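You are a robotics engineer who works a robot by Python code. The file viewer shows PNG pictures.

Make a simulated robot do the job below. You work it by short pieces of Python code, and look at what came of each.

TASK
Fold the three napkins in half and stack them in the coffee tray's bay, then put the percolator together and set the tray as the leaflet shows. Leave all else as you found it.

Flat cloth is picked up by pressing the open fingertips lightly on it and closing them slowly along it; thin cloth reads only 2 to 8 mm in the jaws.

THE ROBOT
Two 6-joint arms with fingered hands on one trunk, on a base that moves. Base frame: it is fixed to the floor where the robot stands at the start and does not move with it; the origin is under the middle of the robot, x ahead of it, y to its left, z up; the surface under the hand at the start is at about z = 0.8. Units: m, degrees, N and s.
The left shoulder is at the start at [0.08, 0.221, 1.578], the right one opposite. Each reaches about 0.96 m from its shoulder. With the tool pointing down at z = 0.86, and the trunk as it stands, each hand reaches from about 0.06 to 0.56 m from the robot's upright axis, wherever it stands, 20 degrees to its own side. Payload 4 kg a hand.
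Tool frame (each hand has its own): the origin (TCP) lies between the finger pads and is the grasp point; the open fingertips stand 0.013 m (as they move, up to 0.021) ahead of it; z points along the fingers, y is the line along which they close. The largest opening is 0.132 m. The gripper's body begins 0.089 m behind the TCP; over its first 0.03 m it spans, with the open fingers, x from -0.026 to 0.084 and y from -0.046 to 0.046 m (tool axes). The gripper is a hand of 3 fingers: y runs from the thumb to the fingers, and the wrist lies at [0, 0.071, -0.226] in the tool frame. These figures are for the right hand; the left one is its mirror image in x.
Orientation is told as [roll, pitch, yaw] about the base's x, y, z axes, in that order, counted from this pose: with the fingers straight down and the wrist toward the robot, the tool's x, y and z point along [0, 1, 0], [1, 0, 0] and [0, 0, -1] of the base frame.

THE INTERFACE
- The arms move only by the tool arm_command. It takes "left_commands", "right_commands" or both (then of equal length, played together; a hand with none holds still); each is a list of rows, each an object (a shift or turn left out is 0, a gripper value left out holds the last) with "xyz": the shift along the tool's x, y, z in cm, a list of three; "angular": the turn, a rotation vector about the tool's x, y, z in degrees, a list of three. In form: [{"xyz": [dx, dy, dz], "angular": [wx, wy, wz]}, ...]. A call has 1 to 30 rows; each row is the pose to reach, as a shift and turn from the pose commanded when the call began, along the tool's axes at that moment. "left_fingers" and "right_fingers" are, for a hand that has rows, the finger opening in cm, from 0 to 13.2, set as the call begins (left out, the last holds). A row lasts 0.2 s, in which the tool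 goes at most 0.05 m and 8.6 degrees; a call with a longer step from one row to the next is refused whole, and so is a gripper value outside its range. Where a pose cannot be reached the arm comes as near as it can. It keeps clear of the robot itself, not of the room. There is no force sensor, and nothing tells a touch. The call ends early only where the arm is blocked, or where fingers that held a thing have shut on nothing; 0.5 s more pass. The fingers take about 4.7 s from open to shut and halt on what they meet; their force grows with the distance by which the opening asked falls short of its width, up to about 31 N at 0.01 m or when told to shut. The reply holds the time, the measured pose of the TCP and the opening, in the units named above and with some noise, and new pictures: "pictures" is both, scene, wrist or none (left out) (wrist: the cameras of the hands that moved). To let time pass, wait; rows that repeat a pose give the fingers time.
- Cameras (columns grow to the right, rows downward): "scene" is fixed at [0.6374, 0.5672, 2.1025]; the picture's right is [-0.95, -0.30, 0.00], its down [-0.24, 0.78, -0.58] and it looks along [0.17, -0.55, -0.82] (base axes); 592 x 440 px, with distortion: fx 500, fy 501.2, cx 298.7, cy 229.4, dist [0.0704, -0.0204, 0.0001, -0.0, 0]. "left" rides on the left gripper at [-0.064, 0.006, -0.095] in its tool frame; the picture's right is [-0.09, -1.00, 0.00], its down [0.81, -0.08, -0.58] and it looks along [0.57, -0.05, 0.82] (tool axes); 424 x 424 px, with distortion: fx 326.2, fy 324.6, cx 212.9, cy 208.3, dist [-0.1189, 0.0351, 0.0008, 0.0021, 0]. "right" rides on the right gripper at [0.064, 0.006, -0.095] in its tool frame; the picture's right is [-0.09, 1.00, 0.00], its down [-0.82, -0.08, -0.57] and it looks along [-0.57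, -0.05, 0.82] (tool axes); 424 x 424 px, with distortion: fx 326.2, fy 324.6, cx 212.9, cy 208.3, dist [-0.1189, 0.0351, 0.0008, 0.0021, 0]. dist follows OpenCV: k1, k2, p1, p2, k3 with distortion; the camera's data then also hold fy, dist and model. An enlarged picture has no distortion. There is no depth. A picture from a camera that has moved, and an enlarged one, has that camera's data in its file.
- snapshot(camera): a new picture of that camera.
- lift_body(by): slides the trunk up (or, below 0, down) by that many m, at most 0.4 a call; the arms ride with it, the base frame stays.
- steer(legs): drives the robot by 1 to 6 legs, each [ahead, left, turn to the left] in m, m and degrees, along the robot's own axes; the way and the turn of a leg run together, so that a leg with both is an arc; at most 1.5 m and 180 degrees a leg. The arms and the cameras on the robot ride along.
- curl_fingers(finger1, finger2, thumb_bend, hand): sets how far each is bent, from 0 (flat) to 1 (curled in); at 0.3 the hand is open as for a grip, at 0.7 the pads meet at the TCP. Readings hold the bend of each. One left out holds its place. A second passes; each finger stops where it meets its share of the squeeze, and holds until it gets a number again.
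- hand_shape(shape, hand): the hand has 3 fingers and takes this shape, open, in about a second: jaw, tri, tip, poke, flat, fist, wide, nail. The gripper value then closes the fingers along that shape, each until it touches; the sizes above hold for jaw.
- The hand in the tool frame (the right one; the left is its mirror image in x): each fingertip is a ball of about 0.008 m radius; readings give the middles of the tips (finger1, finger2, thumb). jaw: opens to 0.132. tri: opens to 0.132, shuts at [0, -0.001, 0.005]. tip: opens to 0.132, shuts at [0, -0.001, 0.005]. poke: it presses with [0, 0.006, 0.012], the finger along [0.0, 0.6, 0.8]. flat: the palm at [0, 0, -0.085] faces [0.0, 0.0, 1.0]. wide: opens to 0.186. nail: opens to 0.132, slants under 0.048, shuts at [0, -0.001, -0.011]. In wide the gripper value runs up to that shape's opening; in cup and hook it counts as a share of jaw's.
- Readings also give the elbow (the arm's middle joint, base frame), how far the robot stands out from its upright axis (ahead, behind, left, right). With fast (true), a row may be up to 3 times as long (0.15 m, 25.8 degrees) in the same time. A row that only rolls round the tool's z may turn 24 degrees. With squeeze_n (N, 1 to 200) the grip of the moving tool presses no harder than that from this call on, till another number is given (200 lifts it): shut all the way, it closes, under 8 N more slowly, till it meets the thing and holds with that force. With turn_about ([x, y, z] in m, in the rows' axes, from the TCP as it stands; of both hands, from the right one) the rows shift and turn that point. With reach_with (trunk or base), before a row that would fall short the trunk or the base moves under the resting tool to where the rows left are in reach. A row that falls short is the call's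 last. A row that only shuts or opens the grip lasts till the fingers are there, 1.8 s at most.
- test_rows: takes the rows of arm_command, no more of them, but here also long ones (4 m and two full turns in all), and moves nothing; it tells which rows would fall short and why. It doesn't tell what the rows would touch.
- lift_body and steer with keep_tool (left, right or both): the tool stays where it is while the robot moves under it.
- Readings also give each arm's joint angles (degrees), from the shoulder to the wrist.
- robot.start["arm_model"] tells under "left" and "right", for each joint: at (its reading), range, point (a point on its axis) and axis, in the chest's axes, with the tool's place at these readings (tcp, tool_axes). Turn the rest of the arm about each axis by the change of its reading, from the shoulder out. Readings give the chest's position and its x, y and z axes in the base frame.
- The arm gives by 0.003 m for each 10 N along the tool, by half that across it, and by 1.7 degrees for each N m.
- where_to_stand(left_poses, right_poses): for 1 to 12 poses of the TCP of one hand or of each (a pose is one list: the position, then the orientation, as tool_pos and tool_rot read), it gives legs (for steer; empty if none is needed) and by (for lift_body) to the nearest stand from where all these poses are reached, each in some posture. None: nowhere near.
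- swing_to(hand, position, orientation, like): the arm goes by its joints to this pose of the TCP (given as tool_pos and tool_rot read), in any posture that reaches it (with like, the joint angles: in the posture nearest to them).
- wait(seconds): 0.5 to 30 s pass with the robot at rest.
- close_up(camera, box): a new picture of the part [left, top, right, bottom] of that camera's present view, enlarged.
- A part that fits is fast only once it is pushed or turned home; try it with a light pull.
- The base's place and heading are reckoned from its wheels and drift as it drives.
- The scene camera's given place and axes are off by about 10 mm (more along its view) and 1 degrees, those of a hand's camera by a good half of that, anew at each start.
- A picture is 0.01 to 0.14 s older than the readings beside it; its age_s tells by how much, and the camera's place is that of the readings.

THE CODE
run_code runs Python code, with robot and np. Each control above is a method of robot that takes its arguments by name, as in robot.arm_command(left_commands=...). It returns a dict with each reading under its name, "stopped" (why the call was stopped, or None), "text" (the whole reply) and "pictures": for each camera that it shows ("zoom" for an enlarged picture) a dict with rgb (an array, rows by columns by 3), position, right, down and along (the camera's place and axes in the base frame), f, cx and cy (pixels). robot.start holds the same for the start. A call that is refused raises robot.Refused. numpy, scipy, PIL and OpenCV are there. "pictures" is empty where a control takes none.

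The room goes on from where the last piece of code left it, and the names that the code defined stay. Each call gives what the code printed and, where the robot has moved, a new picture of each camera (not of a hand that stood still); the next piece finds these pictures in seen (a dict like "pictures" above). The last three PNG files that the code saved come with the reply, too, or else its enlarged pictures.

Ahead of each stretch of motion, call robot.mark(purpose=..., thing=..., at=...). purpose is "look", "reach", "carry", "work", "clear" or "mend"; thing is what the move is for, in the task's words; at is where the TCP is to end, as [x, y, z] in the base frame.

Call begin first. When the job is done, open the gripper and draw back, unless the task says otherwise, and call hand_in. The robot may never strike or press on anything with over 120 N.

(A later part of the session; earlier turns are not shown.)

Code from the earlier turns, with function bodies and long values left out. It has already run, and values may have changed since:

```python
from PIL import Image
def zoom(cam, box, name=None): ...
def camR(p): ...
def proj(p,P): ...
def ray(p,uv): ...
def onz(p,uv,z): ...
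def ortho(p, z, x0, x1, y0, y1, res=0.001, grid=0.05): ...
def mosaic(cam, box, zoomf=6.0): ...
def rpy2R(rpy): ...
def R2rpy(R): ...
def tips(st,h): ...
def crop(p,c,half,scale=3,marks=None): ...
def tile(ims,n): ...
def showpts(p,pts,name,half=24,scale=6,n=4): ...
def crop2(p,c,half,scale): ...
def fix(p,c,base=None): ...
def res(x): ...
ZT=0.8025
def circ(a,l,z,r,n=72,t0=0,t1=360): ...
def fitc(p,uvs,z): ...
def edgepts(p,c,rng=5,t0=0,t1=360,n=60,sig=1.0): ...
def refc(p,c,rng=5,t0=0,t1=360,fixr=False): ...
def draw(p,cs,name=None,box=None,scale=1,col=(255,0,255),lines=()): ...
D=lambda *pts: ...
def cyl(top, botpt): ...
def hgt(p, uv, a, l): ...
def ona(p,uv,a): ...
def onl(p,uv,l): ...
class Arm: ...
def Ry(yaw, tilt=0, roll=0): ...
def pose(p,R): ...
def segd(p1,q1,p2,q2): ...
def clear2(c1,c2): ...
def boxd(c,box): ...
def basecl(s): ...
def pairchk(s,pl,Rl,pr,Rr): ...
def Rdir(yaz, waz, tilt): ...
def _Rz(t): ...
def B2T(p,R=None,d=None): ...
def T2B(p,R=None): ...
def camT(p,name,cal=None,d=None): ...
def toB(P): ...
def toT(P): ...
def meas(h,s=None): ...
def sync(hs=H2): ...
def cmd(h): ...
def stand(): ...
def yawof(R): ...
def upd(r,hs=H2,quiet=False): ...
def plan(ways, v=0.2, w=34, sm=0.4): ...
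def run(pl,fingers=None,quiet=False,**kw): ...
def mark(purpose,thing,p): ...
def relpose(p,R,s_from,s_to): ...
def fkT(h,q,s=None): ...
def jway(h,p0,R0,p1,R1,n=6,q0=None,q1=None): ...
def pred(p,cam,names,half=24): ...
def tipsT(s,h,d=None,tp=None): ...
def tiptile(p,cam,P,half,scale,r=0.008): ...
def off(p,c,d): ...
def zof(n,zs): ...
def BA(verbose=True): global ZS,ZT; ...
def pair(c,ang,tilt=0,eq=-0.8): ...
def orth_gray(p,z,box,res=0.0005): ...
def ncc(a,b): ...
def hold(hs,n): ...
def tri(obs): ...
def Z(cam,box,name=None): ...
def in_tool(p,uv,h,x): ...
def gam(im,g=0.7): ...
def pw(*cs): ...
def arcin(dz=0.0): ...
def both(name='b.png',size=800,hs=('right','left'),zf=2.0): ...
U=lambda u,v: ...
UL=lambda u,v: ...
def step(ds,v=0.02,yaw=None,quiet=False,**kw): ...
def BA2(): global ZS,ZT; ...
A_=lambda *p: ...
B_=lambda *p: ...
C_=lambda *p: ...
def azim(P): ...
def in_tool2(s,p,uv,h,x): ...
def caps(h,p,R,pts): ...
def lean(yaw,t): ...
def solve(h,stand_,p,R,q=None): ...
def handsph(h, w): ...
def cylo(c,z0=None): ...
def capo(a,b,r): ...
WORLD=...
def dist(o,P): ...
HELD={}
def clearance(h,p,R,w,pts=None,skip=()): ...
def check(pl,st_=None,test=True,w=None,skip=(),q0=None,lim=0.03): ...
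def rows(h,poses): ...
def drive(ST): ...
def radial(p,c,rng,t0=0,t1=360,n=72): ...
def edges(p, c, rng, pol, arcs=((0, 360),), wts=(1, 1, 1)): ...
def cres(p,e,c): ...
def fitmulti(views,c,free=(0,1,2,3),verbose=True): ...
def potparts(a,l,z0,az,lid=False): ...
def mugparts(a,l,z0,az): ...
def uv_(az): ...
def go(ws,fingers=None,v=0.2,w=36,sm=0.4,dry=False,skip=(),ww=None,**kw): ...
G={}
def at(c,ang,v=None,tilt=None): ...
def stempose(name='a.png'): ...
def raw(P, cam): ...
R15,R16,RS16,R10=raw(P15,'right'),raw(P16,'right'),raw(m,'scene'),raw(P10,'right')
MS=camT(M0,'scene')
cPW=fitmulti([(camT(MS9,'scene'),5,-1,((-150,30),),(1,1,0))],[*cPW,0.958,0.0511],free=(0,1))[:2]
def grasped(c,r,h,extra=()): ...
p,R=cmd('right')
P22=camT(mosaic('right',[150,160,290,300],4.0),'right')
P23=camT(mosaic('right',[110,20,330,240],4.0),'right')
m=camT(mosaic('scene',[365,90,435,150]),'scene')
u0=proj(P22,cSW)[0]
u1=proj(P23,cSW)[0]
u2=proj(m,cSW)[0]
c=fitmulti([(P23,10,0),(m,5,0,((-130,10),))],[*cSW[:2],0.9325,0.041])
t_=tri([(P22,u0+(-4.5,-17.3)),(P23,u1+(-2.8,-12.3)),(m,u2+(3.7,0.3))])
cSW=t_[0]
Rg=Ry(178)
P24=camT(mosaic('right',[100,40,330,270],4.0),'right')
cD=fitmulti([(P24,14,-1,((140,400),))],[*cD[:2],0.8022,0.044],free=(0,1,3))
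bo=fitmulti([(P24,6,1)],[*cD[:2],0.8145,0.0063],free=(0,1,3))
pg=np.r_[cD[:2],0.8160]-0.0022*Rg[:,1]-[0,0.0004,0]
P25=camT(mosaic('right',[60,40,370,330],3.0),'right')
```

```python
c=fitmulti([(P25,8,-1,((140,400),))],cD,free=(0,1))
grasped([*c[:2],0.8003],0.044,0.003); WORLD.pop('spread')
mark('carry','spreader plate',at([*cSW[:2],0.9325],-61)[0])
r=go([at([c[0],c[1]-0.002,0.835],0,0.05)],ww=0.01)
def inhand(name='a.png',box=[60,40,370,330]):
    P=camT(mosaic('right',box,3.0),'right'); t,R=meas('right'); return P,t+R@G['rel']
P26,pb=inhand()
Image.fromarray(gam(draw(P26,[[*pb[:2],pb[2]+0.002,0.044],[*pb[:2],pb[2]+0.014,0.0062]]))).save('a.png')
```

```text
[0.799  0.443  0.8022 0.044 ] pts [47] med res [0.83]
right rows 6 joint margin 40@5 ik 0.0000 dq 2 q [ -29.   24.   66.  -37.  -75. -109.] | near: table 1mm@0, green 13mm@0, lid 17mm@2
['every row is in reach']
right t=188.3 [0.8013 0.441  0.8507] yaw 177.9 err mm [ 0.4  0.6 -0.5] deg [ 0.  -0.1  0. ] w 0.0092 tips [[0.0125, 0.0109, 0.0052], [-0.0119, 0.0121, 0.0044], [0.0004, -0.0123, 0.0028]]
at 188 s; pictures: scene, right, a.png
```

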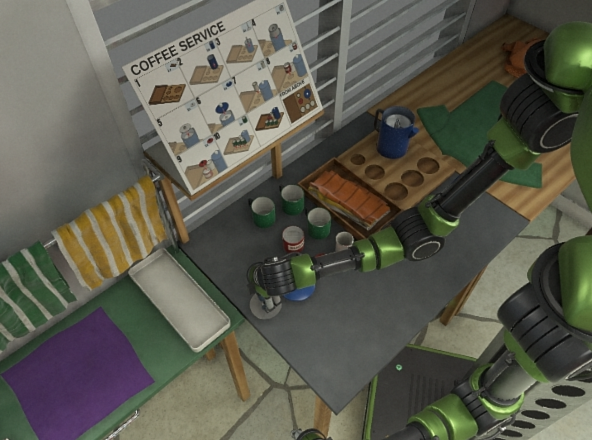

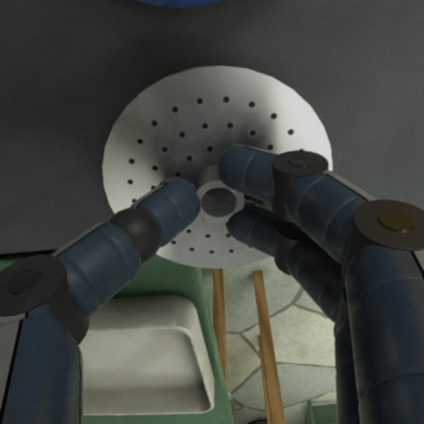

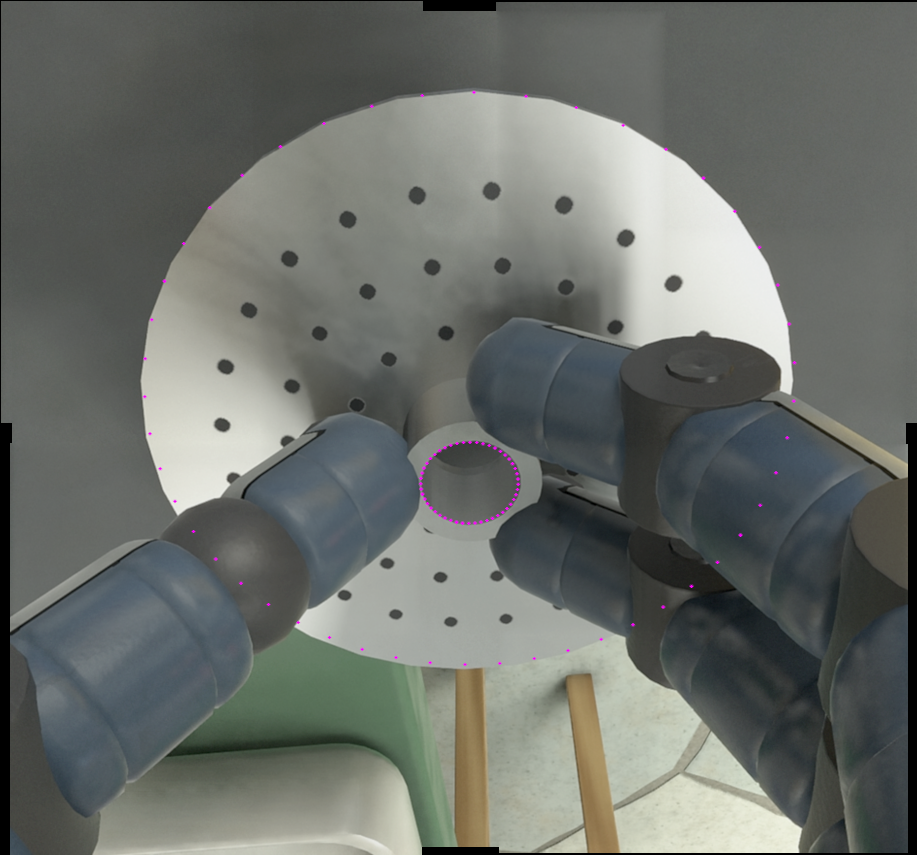

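```python
r=go([at([0.80,0.39,0.885],-5,0.14),at([0.83,0.12,0.94],-27),at([0.91,-0.15,0.985],-52),at([*cSW[:2],0.985],-61,0.12),at([*cSW[:2],0.963],-61,0.04)],sm=0.6,ww=0.01)
P27,pb=inhand(); print(pb)
Image.fromarray(gam(draw(P27,[[*pb[:2],pb[2]+0.002,0.044],[*pb[:2],pb[2]+0.014,0.0062],[*cPW,0.958,0.0511]]))).save('a.png')
m=camT(mosaic('scene',[365,80,435,140]),'scene')
draw(m,[[*pb[:2],pb[2]+0.002,0.044],[*cPW,0.958,0.0511]],'b.png',scale=1.6);
```

```text
right rows 29 joint margin 21@10 ik 0.0000 dq 7 q [  57.   17.   98.  -25.  -83. -144.] | near: green 22mm@0, lid 23mm@0, pot 8mm@28
['every row is in reach']
right t=195.2 [ 0.9618 -0.281   0.9788] yaw 116.9 err mm [ 0.5 -0.1 -0.4] deg [0.1 0.  0. ] w 0.0083 tips [[0.0125, 0.0109, 0.0052], [-0.0119, 0.0121, 0.0044], [-0.0003, -0.0122, 0.0039]]
[ 0.96143049 -0.27911944  0.96259677]
at 195 s; pictures: scene, right, a.png, b.png
```

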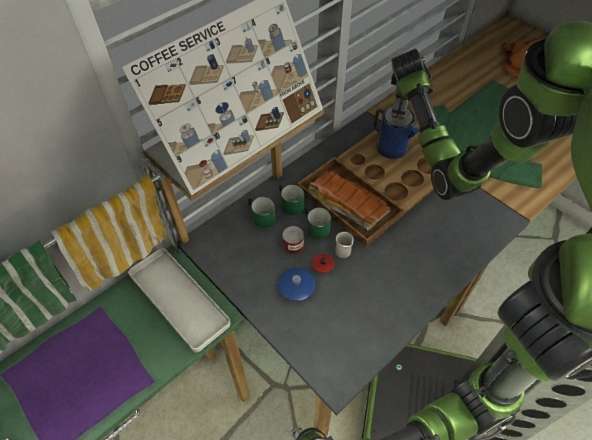

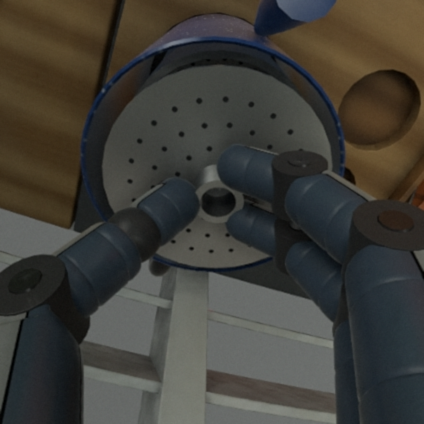

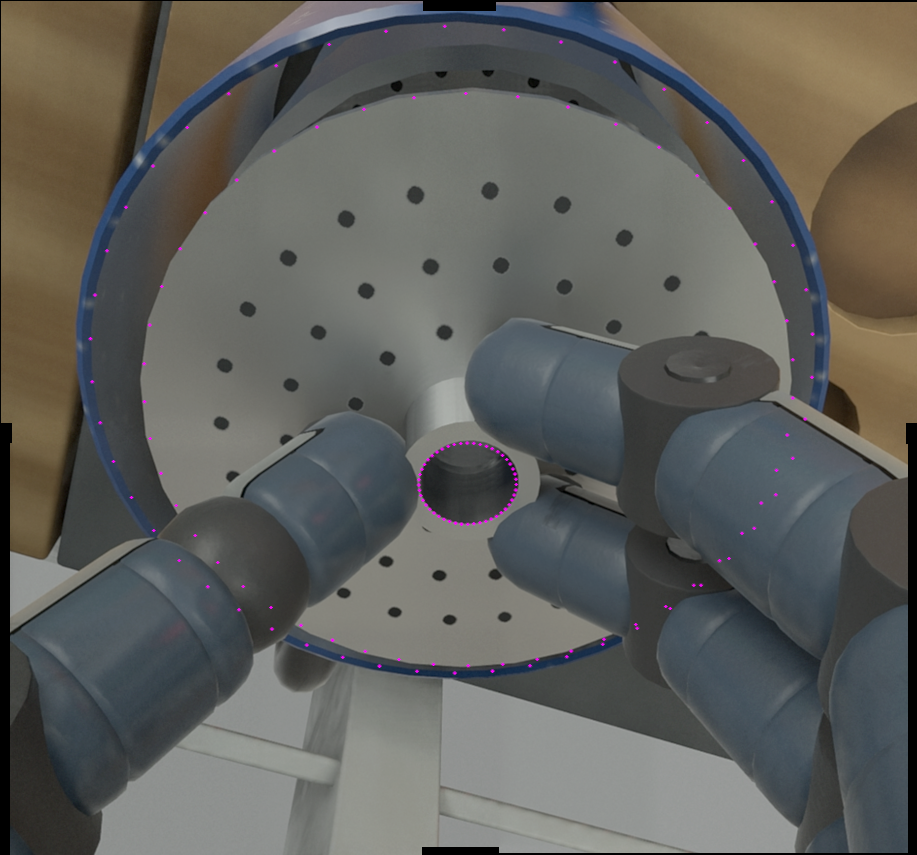

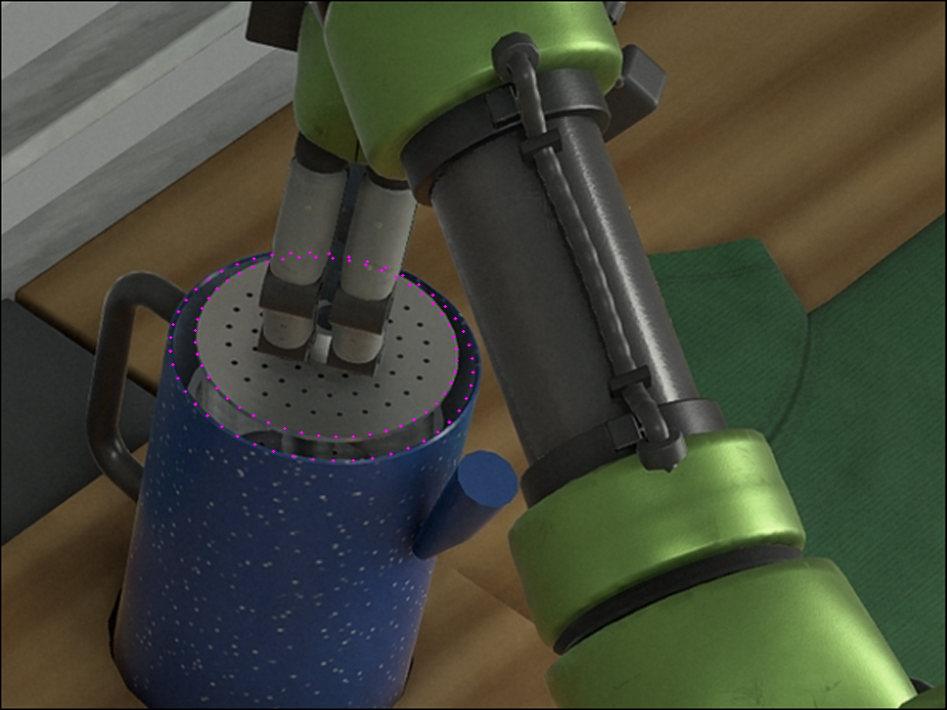

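```python
p,R=cmd('right'); p=p+[-0.0004,0,0]
r=run(plan({'right':[(p+[0,0,-0.014],R,0.015),(p+[0,0,-0.0298],R,0.02)]},sm=0.2))
P28,pb=inhand(); print(pb)
Image.fromarray(gam(draw(P28,[[*pb[:2],pb[2]+0.002,0.044],[*pb[:2],pb[2]+0.014,0.0062],[*cPW,0.958,0.0511]]))).save('a.png')
```

```text
right t=197.6 [ 0.9608 -0.2802  0.9502] yaw 116.9 err mm [-0.   0.8  0.8] deg [0.1 0.  0. ] w 0.0083 tips [[0.0125, 0.0109, 0.0052], [-0.0119, 0.0121, 0.0044], [-0.0003, -0.0122, 0.0039]]
[ 0.96049399 -0.27826916  0.93399677]
at 198 s; pictures: scene, right, a.png
```

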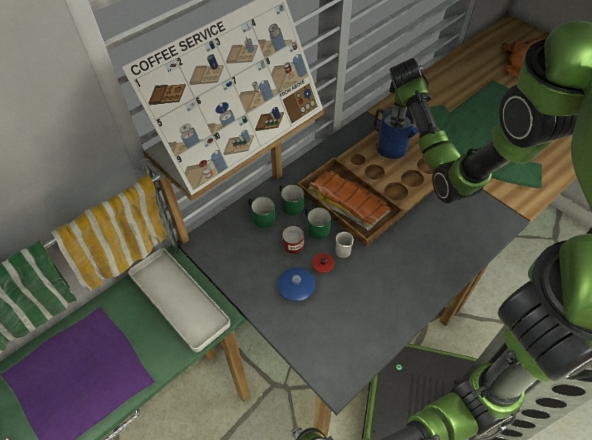

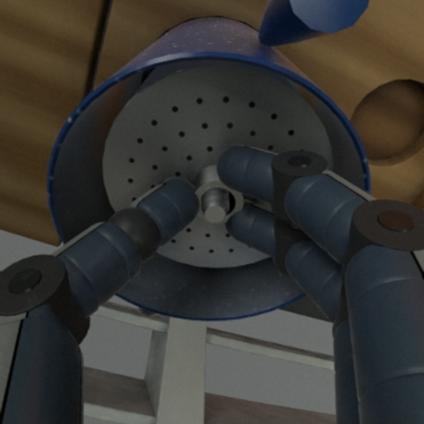

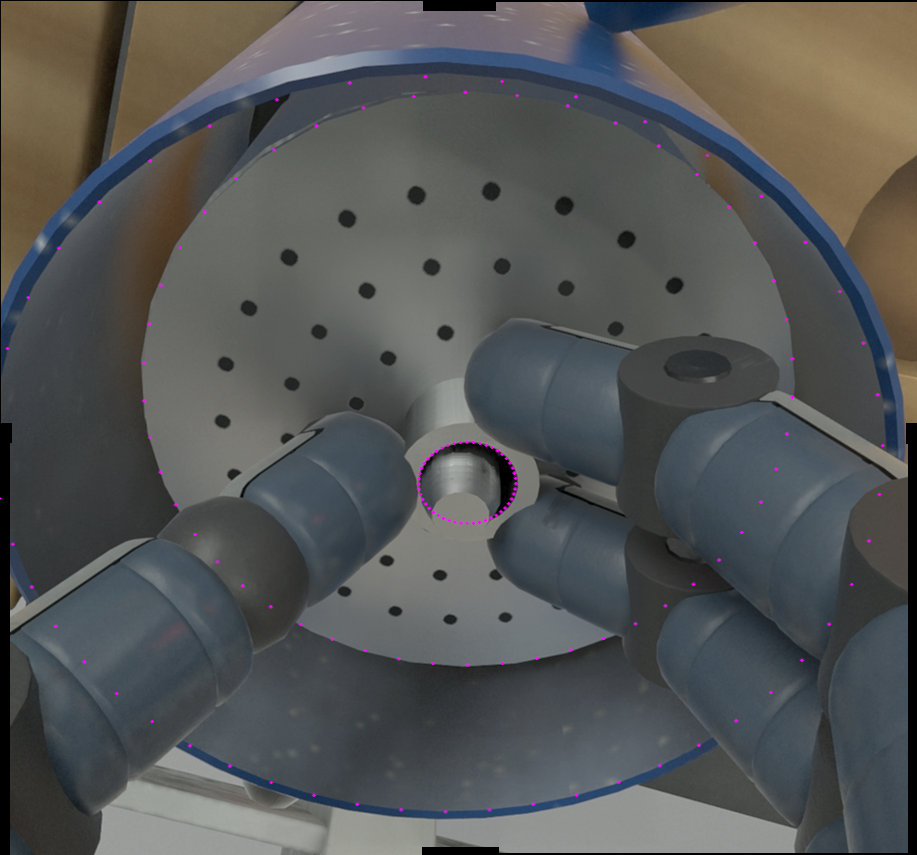

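```python
p,R=cmd('right'); HELD.clear()
mark('clear','spreader plate',p+[0,0,0.055])
r=run(plan({'right':[(p+[0,0,-0.0004],R,0.001),(p+[0,0,0.02],R,0.05),(p+[0,0,0.055],R,0.1)]}),fingers=2.2)
P29=camT(mosaic('right',[90,0,350,260],3.0),'right'); m=camT(mosaic('scene',[365,90,435,150]),'scene')
cPW_=fitmulti([(m,4,-1,((-150,30),),(1,1,0)),(P29,8,-1,((100,320),),(1,1,0))],[*cPW,0.958,0.0511])
print(fitmulti([(P29,8,-1,((100,320),),(1,1,0))],[*cPW,0.958,0.0511],free=(0,1)))
Image.fromarray(gam(draw(P29,[cPW_,[*cSW[:2],0.9345,0.044]]))).save('a.png')
P10=camT(R10,'right')
cL=fitmulti([(MS,4,0,((-130,30),)),(P10,14,0,((-20,110),))],[0.796,0.327,0.8125,0.0543])
ims=[draw(P10,[cL],box=[780,0,1215,420],scale=1.6),draw(MS,[cL],box=[630,930,630+261,930+252],scale=8/3)]
Image.fromarray(gam(np.hstack([i[:670,:695] for i in ims]))).save('b.png')
```

```text
right t=200.6 [ 0.9611 -0.2801  1.004 ] yaw 117.0 err mm [ 0.2  0.8 -0.4] deg [ 0.1 -0.  -0.1] w 0.0237 tips [[0.0121, 0.019, 0.0055], [-0.0117, 0.0191, 0.0053], [0.0005, -0.0198, 0.0042]]
[ 0.9628 -0.2812  0.9588  0.0508] pts [32, 42] med res [0.4, 0.23]
[ 0.9632 -0.281   0.958   0.0511] pts [43] med res [0.23]
[ 0.96315799 -0.28099721  0.958       0.0511    ]
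[0.7975 0.3267 0.809  0.0551] pts [32, 26] med res [0.23, 0.41]
at 201 s; pictures: scene, right, a.png, b.png
```

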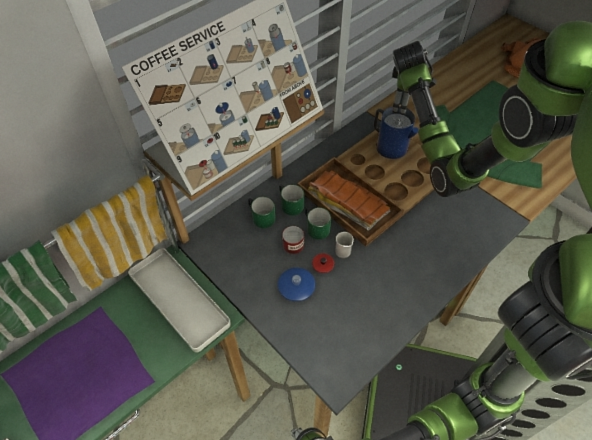

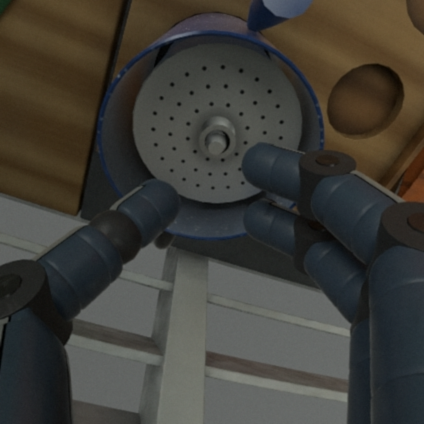

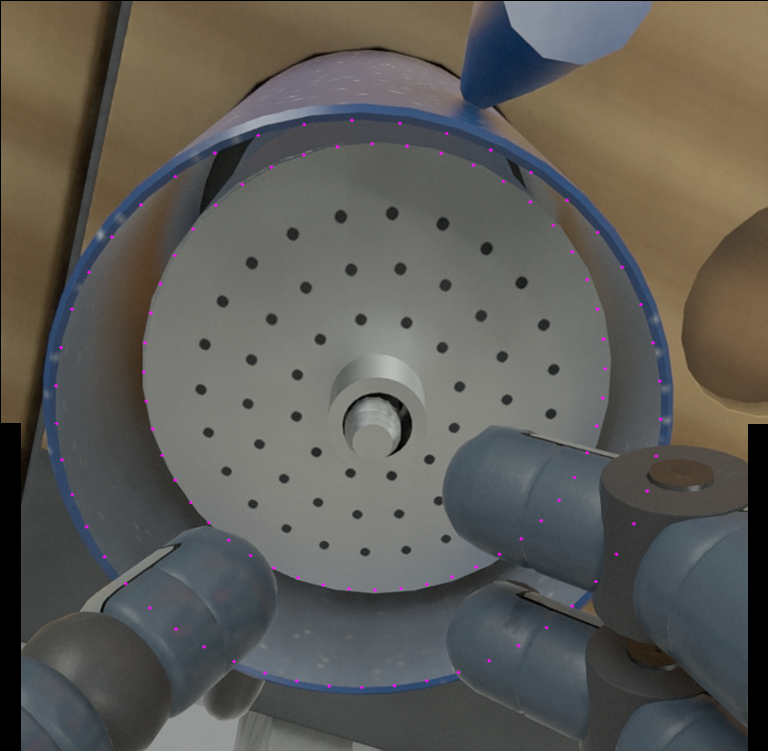

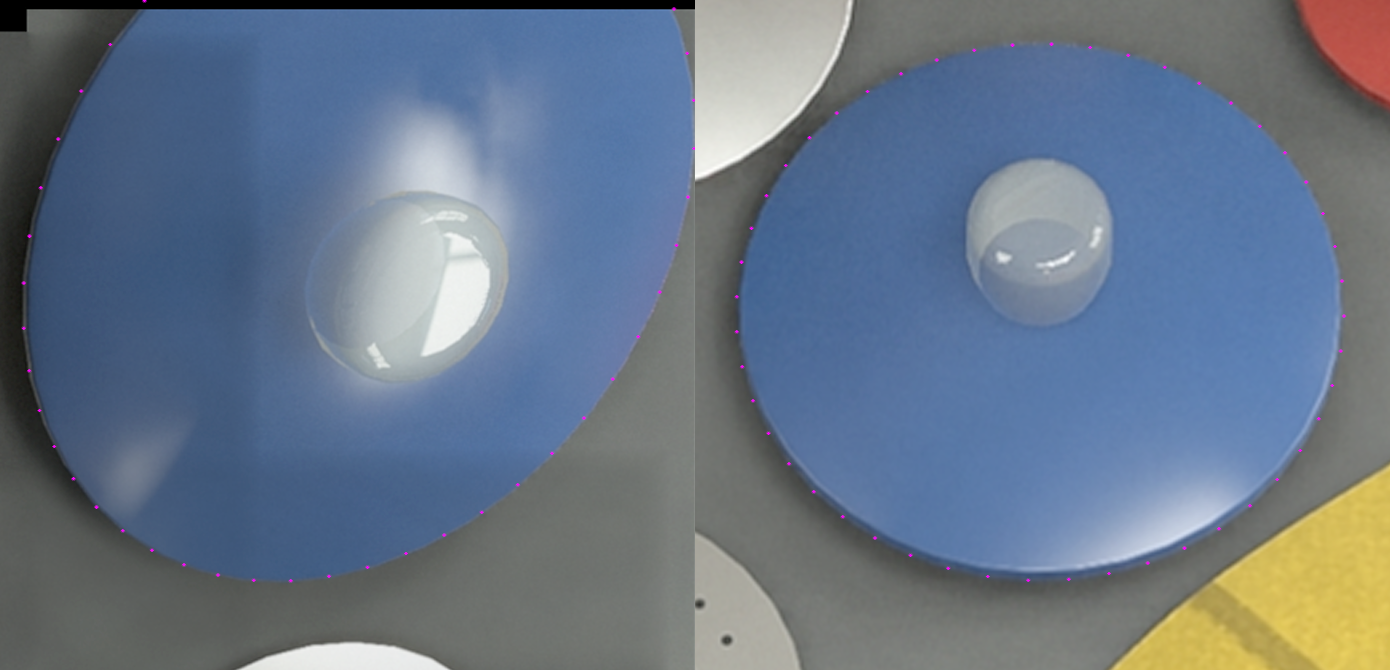

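```python
import inspect
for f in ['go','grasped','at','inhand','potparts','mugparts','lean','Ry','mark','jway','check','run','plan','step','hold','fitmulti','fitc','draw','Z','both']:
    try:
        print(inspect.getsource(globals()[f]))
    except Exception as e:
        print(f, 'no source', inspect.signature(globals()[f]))
print(WORLD.keys())
print(cmd('right'), meas('right'))
```

```text
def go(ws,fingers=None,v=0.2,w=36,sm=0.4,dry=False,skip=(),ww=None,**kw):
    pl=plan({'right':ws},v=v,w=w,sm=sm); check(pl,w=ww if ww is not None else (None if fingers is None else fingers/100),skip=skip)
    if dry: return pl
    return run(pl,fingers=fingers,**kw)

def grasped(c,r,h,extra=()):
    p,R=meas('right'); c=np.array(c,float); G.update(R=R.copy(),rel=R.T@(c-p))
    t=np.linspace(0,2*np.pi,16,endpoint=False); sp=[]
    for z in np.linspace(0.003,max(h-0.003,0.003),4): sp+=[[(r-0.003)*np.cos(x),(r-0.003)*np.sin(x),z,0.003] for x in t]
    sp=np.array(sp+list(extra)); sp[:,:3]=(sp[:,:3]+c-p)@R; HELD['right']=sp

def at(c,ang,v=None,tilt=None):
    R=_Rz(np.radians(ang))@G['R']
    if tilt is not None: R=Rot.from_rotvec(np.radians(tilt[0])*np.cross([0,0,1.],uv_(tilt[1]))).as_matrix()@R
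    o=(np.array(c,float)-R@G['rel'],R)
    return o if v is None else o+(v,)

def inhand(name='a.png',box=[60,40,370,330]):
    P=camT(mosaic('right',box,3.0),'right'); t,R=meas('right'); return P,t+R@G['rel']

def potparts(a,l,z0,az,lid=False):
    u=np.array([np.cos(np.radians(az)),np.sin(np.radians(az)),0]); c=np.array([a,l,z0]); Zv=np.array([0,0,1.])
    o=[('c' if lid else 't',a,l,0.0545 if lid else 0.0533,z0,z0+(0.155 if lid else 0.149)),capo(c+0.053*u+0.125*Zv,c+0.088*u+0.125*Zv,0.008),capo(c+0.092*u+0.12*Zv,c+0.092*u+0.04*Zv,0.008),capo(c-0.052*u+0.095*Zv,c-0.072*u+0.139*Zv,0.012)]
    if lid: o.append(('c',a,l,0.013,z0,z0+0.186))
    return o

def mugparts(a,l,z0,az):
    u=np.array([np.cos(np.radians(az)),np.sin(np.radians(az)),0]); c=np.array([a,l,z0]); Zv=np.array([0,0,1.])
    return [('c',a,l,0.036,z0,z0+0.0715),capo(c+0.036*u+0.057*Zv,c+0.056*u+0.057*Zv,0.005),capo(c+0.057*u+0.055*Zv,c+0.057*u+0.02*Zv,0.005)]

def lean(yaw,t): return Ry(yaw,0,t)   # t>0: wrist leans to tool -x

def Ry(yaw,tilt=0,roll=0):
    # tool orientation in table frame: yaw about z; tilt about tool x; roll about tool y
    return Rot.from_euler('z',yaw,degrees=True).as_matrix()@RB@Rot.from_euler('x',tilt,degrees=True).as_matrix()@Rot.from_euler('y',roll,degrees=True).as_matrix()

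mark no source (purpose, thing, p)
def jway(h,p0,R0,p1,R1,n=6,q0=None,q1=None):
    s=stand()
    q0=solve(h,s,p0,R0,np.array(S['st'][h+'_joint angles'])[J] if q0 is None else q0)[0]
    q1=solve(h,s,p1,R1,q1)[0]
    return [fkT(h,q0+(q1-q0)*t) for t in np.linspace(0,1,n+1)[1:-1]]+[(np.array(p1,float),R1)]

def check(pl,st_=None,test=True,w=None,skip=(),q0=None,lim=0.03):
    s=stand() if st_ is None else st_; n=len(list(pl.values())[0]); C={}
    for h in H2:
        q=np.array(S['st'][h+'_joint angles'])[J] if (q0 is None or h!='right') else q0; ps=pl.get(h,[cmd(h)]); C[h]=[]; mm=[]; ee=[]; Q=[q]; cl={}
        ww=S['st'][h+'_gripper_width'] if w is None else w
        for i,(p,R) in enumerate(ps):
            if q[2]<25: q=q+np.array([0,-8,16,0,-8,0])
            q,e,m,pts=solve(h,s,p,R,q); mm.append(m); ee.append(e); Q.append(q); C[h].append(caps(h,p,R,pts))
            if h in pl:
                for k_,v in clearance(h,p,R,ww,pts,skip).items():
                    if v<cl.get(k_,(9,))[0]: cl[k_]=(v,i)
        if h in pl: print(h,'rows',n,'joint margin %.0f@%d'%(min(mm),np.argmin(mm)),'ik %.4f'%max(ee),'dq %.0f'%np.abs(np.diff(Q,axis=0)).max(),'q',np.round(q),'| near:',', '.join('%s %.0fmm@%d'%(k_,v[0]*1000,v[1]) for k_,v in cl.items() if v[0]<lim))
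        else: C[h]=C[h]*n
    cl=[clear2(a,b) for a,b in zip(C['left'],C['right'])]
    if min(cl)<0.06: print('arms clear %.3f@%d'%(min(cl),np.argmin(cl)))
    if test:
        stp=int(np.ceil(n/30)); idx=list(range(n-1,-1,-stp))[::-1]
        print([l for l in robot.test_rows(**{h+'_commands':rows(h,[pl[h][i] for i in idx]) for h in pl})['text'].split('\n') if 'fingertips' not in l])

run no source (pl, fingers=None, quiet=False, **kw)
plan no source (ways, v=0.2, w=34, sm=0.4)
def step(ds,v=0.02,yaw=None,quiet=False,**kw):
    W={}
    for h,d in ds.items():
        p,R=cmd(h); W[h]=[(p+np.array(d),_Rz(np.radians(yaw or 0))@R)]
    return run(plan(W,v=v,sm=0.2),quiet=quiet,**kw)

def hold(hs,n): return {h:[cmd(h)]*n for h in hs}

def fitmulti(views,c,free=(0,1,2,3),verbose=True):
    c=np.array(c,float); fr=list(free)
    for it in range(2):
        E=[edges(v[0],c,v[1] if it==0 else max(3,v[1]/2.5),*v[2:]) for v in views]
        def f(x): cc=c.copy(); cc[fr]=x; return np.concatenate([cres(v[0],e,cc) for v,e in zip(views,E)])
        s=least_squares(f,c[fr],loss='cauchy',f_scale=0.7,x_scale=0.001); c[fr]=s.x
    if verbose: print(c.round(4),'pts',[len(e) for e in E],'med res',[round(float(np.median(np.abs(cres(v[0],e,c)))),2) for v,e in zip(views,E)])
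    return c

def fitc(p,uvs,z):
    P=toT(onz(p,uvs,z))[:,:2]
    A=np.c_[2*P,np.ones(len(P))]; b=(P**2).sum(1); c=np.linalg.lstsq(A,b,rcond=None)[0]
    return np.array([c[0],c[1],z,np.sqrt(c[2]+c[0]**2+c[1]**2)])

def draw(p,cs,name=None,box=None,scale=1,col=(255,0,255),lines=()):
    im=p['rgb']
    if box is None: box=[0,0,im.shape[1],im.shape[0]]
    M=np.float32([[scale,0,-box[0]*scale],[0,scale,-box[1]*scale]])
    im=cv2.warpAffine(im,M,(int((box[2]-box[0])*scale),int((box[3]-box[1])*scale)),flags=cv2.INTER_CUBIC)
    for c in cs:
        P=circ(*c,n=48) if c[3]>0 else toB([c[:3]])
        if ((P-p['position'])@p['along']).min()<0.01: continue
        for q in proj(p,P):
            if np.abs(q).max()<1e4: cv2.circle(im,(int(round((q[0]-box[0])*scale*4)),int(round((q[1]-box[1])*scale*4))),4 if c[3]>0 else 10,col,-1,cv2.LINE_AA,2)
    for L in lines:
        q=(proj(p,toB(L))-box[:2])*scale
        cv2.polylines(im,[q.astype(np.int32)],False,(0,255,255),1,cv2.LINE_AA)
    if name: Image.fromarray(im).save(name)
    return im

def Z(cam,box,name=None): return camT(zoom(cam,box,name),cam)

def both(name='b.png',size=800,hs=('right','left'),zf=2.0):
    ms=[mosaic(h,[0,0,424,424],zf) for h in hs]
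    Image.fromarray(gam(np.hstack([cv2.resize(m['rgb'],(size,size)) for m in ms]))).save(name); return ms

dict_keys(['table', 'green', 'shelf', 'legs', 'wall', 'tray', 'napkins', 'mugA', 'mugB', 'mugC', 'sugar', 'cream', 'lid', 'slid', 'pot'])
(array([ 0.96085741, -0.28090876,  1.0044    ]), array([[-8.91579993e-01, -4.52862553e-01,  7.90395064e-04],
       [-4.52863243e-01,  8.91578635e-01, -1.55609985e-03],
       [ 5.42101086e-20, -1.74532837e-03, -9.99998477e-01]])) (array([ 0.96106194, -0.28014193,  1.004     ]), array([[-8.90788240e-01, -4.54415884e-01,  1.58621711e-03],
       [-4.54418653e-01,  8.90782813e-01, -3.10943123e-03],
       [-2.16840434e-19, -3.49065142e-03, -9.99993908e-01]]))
at 201 s; pictures: none, as the robot has not moved
```

```python
M1=mosaic('scene',[150,40,500,340],3.0)
Image.fromarray(M1['rgb']).save('a.png')
print(M1['rgb'].shape)
print(WORLD['lid'],WORLD['pot'],WORLD['shelf'],WORLD['legs'])
```

```text
(897, 1047, 3)
[('c', np.float64(0.7957504906357251), np.float64(0.3269347448702035), 0.0545, np.float64(0.8008089280557876), 0.82), ('c', np.float64(0.7957504906357251), np.float64(0.3269347448702035), 0.013, np.float64(0.8008089280557876), 0.846)] [('t', np.float64(0.9634616577407005), np.float64(-0.2808215017817567), 0.0533, 0.8085, 0.9575), ('s', array([ 1.01646166, -0.2808215 ,  0.9335    ]), array([ 1.05146166, -0.2808215 ,  0.9335    ]), 0.008), ('s', array([ 1.05546166, -0.2808215 ,  0.9285    ]), array([ 1.05546166, -0.2808215 ,  0.8485    ]), 0.008), ('s', array([ 0.91146166, -0.2808215 ,  0.9035    ]), array([ 0.89146166, -0.2808215 ,  0.9475    ]), 0.012)] [('b', array([0.968, 0.068, 1.178]), array([1.2  , 0.495, 1.55 ]))] [('b', [1.135, 0.075, 0.8], [1.16, 0.1, 1.18]), ('b', [1.135, 0.462, 0.8], [1.16, 0.487, 1.18])]
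at 201 s; pictures: a.png
```

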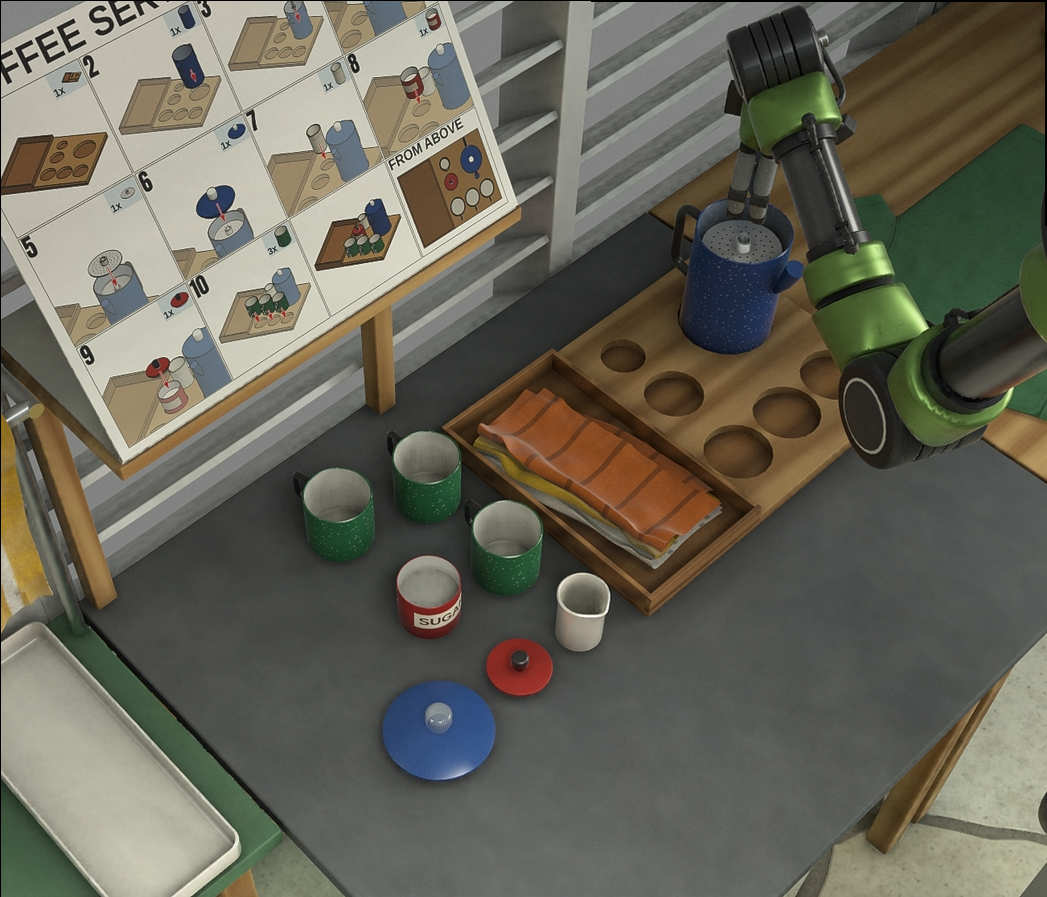

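```python
z=zoom('scene',[275,72,329,130],'a.png')
z=zoom('scene',[248,90,296,140],'b.png')
print(cL)
Rl=Ry(175)
pl=go([([0.90,-0.15,1.01],Ry(126)),([0.83,0.1,0.97],Ry(150)),([0.80,0.30,0.91],Ry(172)),([cL[0],cL[1],0.868],Rl)],fingers=4.5,dry=True)
```

```text
[0.79746392 0.32669803 0.80899612 0.05514176]
right rows 19 joint margin 19@10 ik 0.0000 dq 7 q [ -23.    8.   91.  -35.  -80. -118.] | near: lid 17mm@18
['every row is in reach']
at 201 s; pictures: scene, a.png, b.png
```

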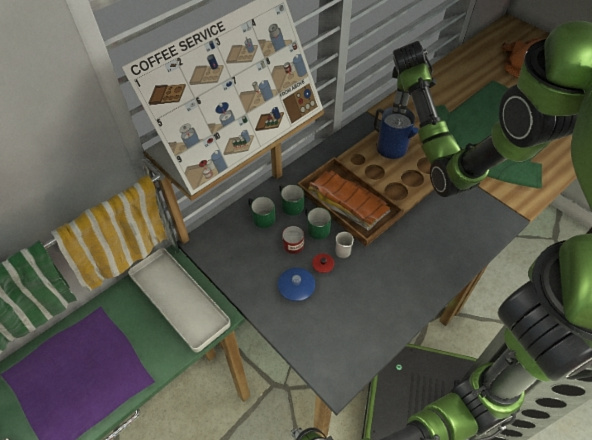

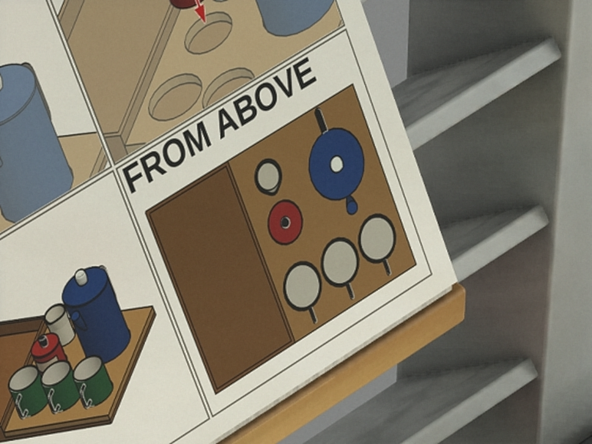

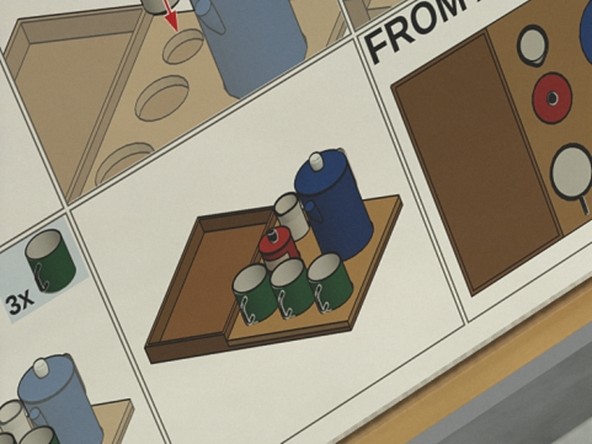

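```python
mark('reach','percolator lid',[cL[0],cL[1],0.837])
r=go([([0.90,-0.15,1.01],Ry(126)),([0.83,0.1,0.97],Ry(150)),([0.80,0.30,0.91],Ry(172)),([cL[0],cL[1],0.868],Rl)],fingers=4.5)
P=camT(mosaic('right',[30,30,400,400],2.5),'right')
c=fitmulti([(P,8,0)],cL,free=(0,1))
draw(P,[c,[c[0],c[1],0.842,0.0125],[c[0],c[1],0.825,0.0125]],'a.png')
```

```text
right rows 19 joint margin 19@10 ik 0.0000 dq 7 q [ -23.    8.   91.  -35.  -80. -118.] | near: lid 17mm@18
['every row is in reach']
right t=205.6 [0.7981 0.3273 0.8687] yaw 174.7 err mm [0.7 0.6 0.7] deg [ 0.  -0.1  0.3] w 0.0455 tips [[0.012, 0.0304, 0.0047], [-0.012, 0.0308, 0.0049], [-0.0008, -0.0311, 0.0036]]
[0.7982 0.3274 0.809  0.0551] pts [59] med res [0.38]
at 206 s; pictures: scene, right, a.png
```

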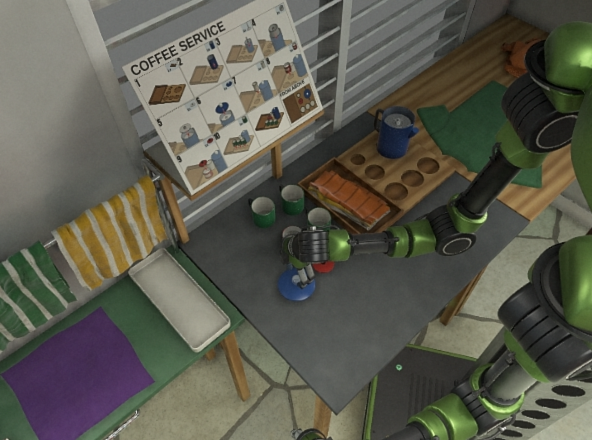

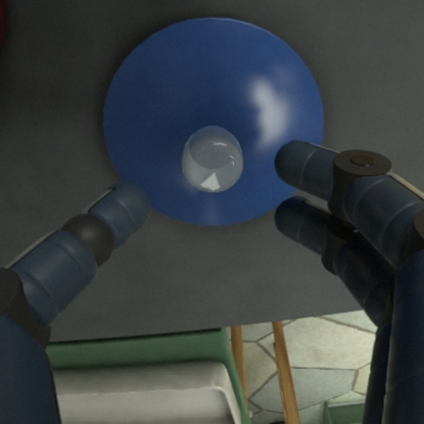

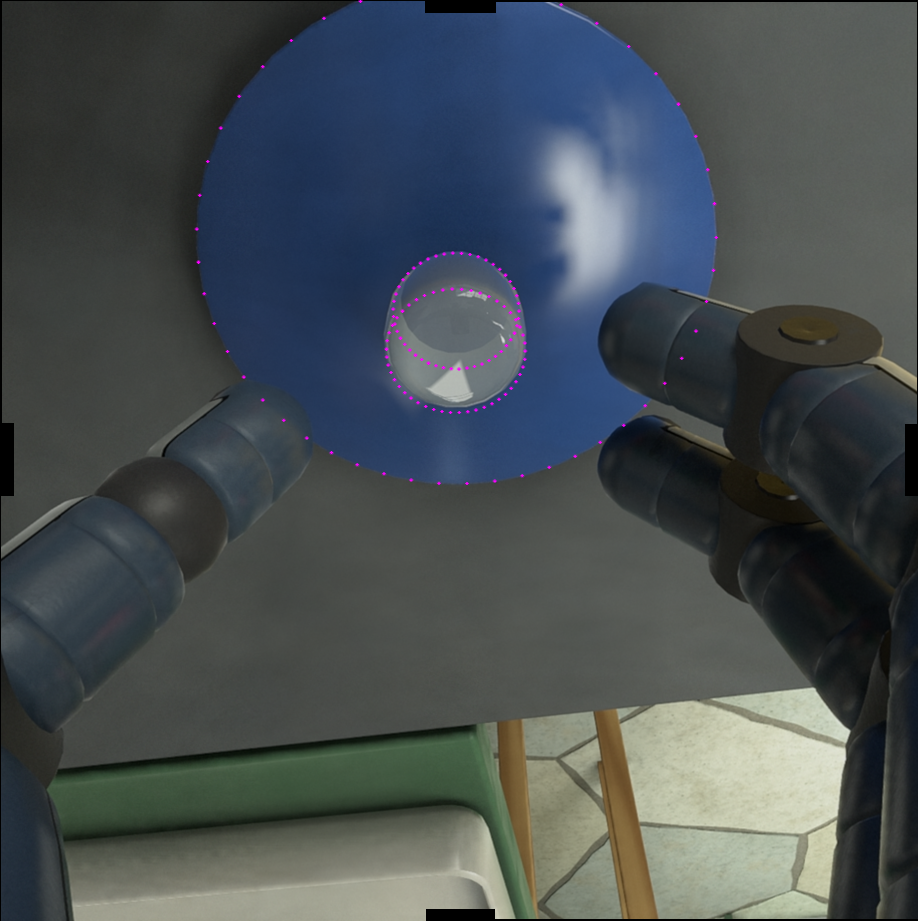

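```python
cL2=c.copy()
yv=Rl[:,1]
pg=np.array([cL2[0]-0.0005,cL2[1]-0.0005,0.8365])-0.001*yv
r=go([(pg,Rl)],v=0.06,skip=('lid',))
r=run(hold(['right'],2),fingers=0,squeeze_n=14)
P=camT(mosaic('right',[60,40,370,330],3.0),'right')
c=fitmulti([(P,8,0)],cL2,free=(0,1))
draw(P,[c,[c[0],c[1],0.842,0.0125],[c[0],c[1],0.825,0.0125]],'a.png')
```

```text
right rows 5 joint margin 35@0 ik 0.0000 dq 2 q [ -23.    8.   86.  -36.  -76. -115.] | near: table 23mm@4
['every row is in reach']
right t=207.1 [0.7988 0.3268 0.8368] yaw 174.7 err mm [ 0.1 -0.1  0.3] deg [ 0.  -0.1  0.3] w 0.0455 tips [[0.012, 0.0304, 0.0047], [-0.012, 0.0308, 0.0049], [-0.0008, -0.0311, 0.0036]]
right t=209.0 [0.7988 0.3269 0.8366] yaw 174.7 err mm [0.2 0.1 0.1] deg [ 0.  -0.1  0.3] w 0.0195 tips [[0.0126, 0.016, 0.0049], [-0.0114, 0.0157, 0.0047], [0.0003, -0.0179, 0.0031]]
[0.7981 0.3273 0.809  0.0551] pts [56] med res [1.95]
at 209 s; pictures: scene, right, a.png
```

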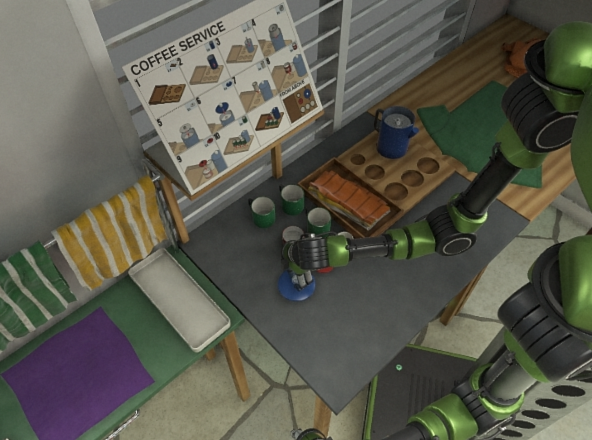

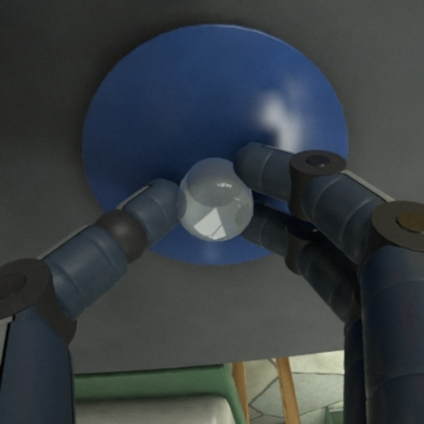

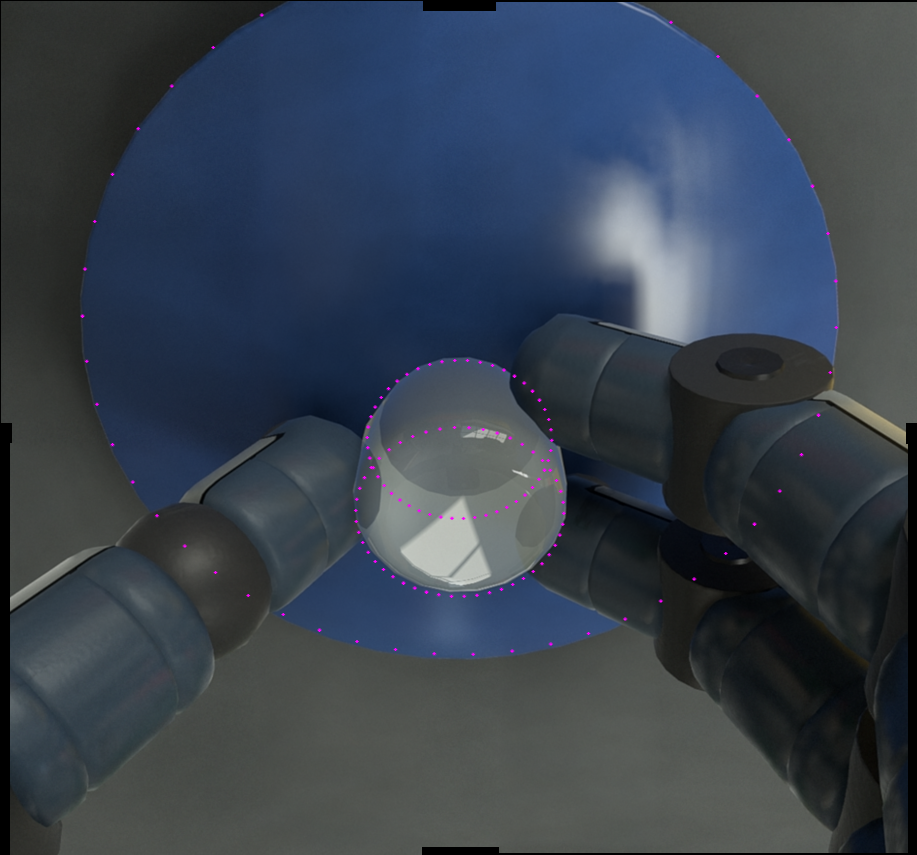

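```python
PL0=P
WORLD.pop('lid',None)
cb=np.array([c[0],c[1],ZT])
grasped(cb,0.055,0.012)
tgt=np.array([cPW[0],cPW[1],0.967]) if 'cPW' in globals() else None
print(cPW, G['rel'])
ws=[at(cb+[0,0,0.03],0,0.1),at([0.80,0.29,0.885],-3),at([0.83,0.1,0.95],-25),at([0.90,-0.15,0.99],-49),at([0.955,-0.268,0.988],-57),at(tgt,-58,0.06)]
pl=go(ws,dry=True,skip=('table',))
```

```text
[ 0.96346166 -0.2808215 ] [-0.0002281   0.00079504  0.03601634]
right rows 23 joint margin 17@9 ik 0.0000 dq 7 q [  57.   19.   99.  -25.  -86. -145.] | near: slid 20mm@0, pot 9mm@22
['every row is in reach']
at 209 s; pictures: scene
```

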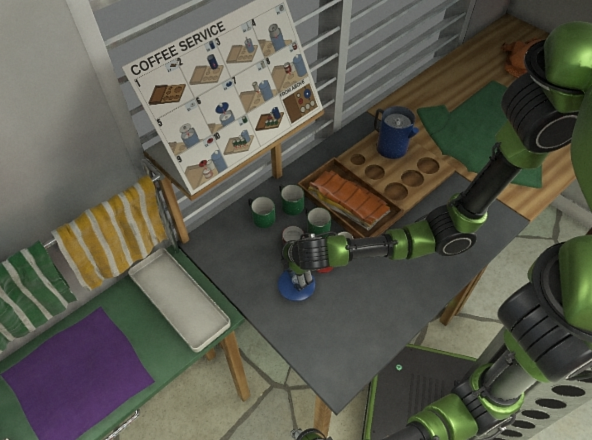

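```python
tgt=np.array([0.9631,-0.2810,0.967])
ws[-1]=at(tgt,-58,0.06)
mark('carry','percolator lid',at([tgt[0],tgt[1],0.951],-58)[0])
r=go(ws,skip=('table',))
P,ob=inhand(box=[40,10,390,400])
dz=0.809-ZT
c=fitmulti([(P,8,0)],[ob[0],ob[1],ob[2]+dz,0.0551],free=(0,1))
print(ob)
draw(P,[c,[tgt[0],tgt[1],0.958,0.053]],'a.png')
Sp=Z('scene',[365,80,435,150])
draw(Sp,[c,[tgt[0],tgt[1],0.958,0.053]],'b.png')
```

```text
right rows 23 joint margin 17@9 ik 0.0000 dq 7 q [  57.   19.   99.  -25.  -86. -145.] | near: slid 20mm@0, pot 9mm@22
['every row is in reach']
right t=215.0 [ 0.9631 -0.2817  1.0029] yaw 116.7 err mm [-0.1  0.2 -0.1] deg [-0.  0. -0.] w 0.019 tips [[0.0126, 0.016, 0.0049], [-0.0121, 0.0156, 0.0042], [0.0003, -0.0179, 0.0031]]
[ 0.9633 -0.2811  0.9753  0.0551] pts [67] med res [1.53]
[ 0.96296263 -0.28081639  0.96688411]
at 215 s; pictures: scene, right, a.png, b.png
```

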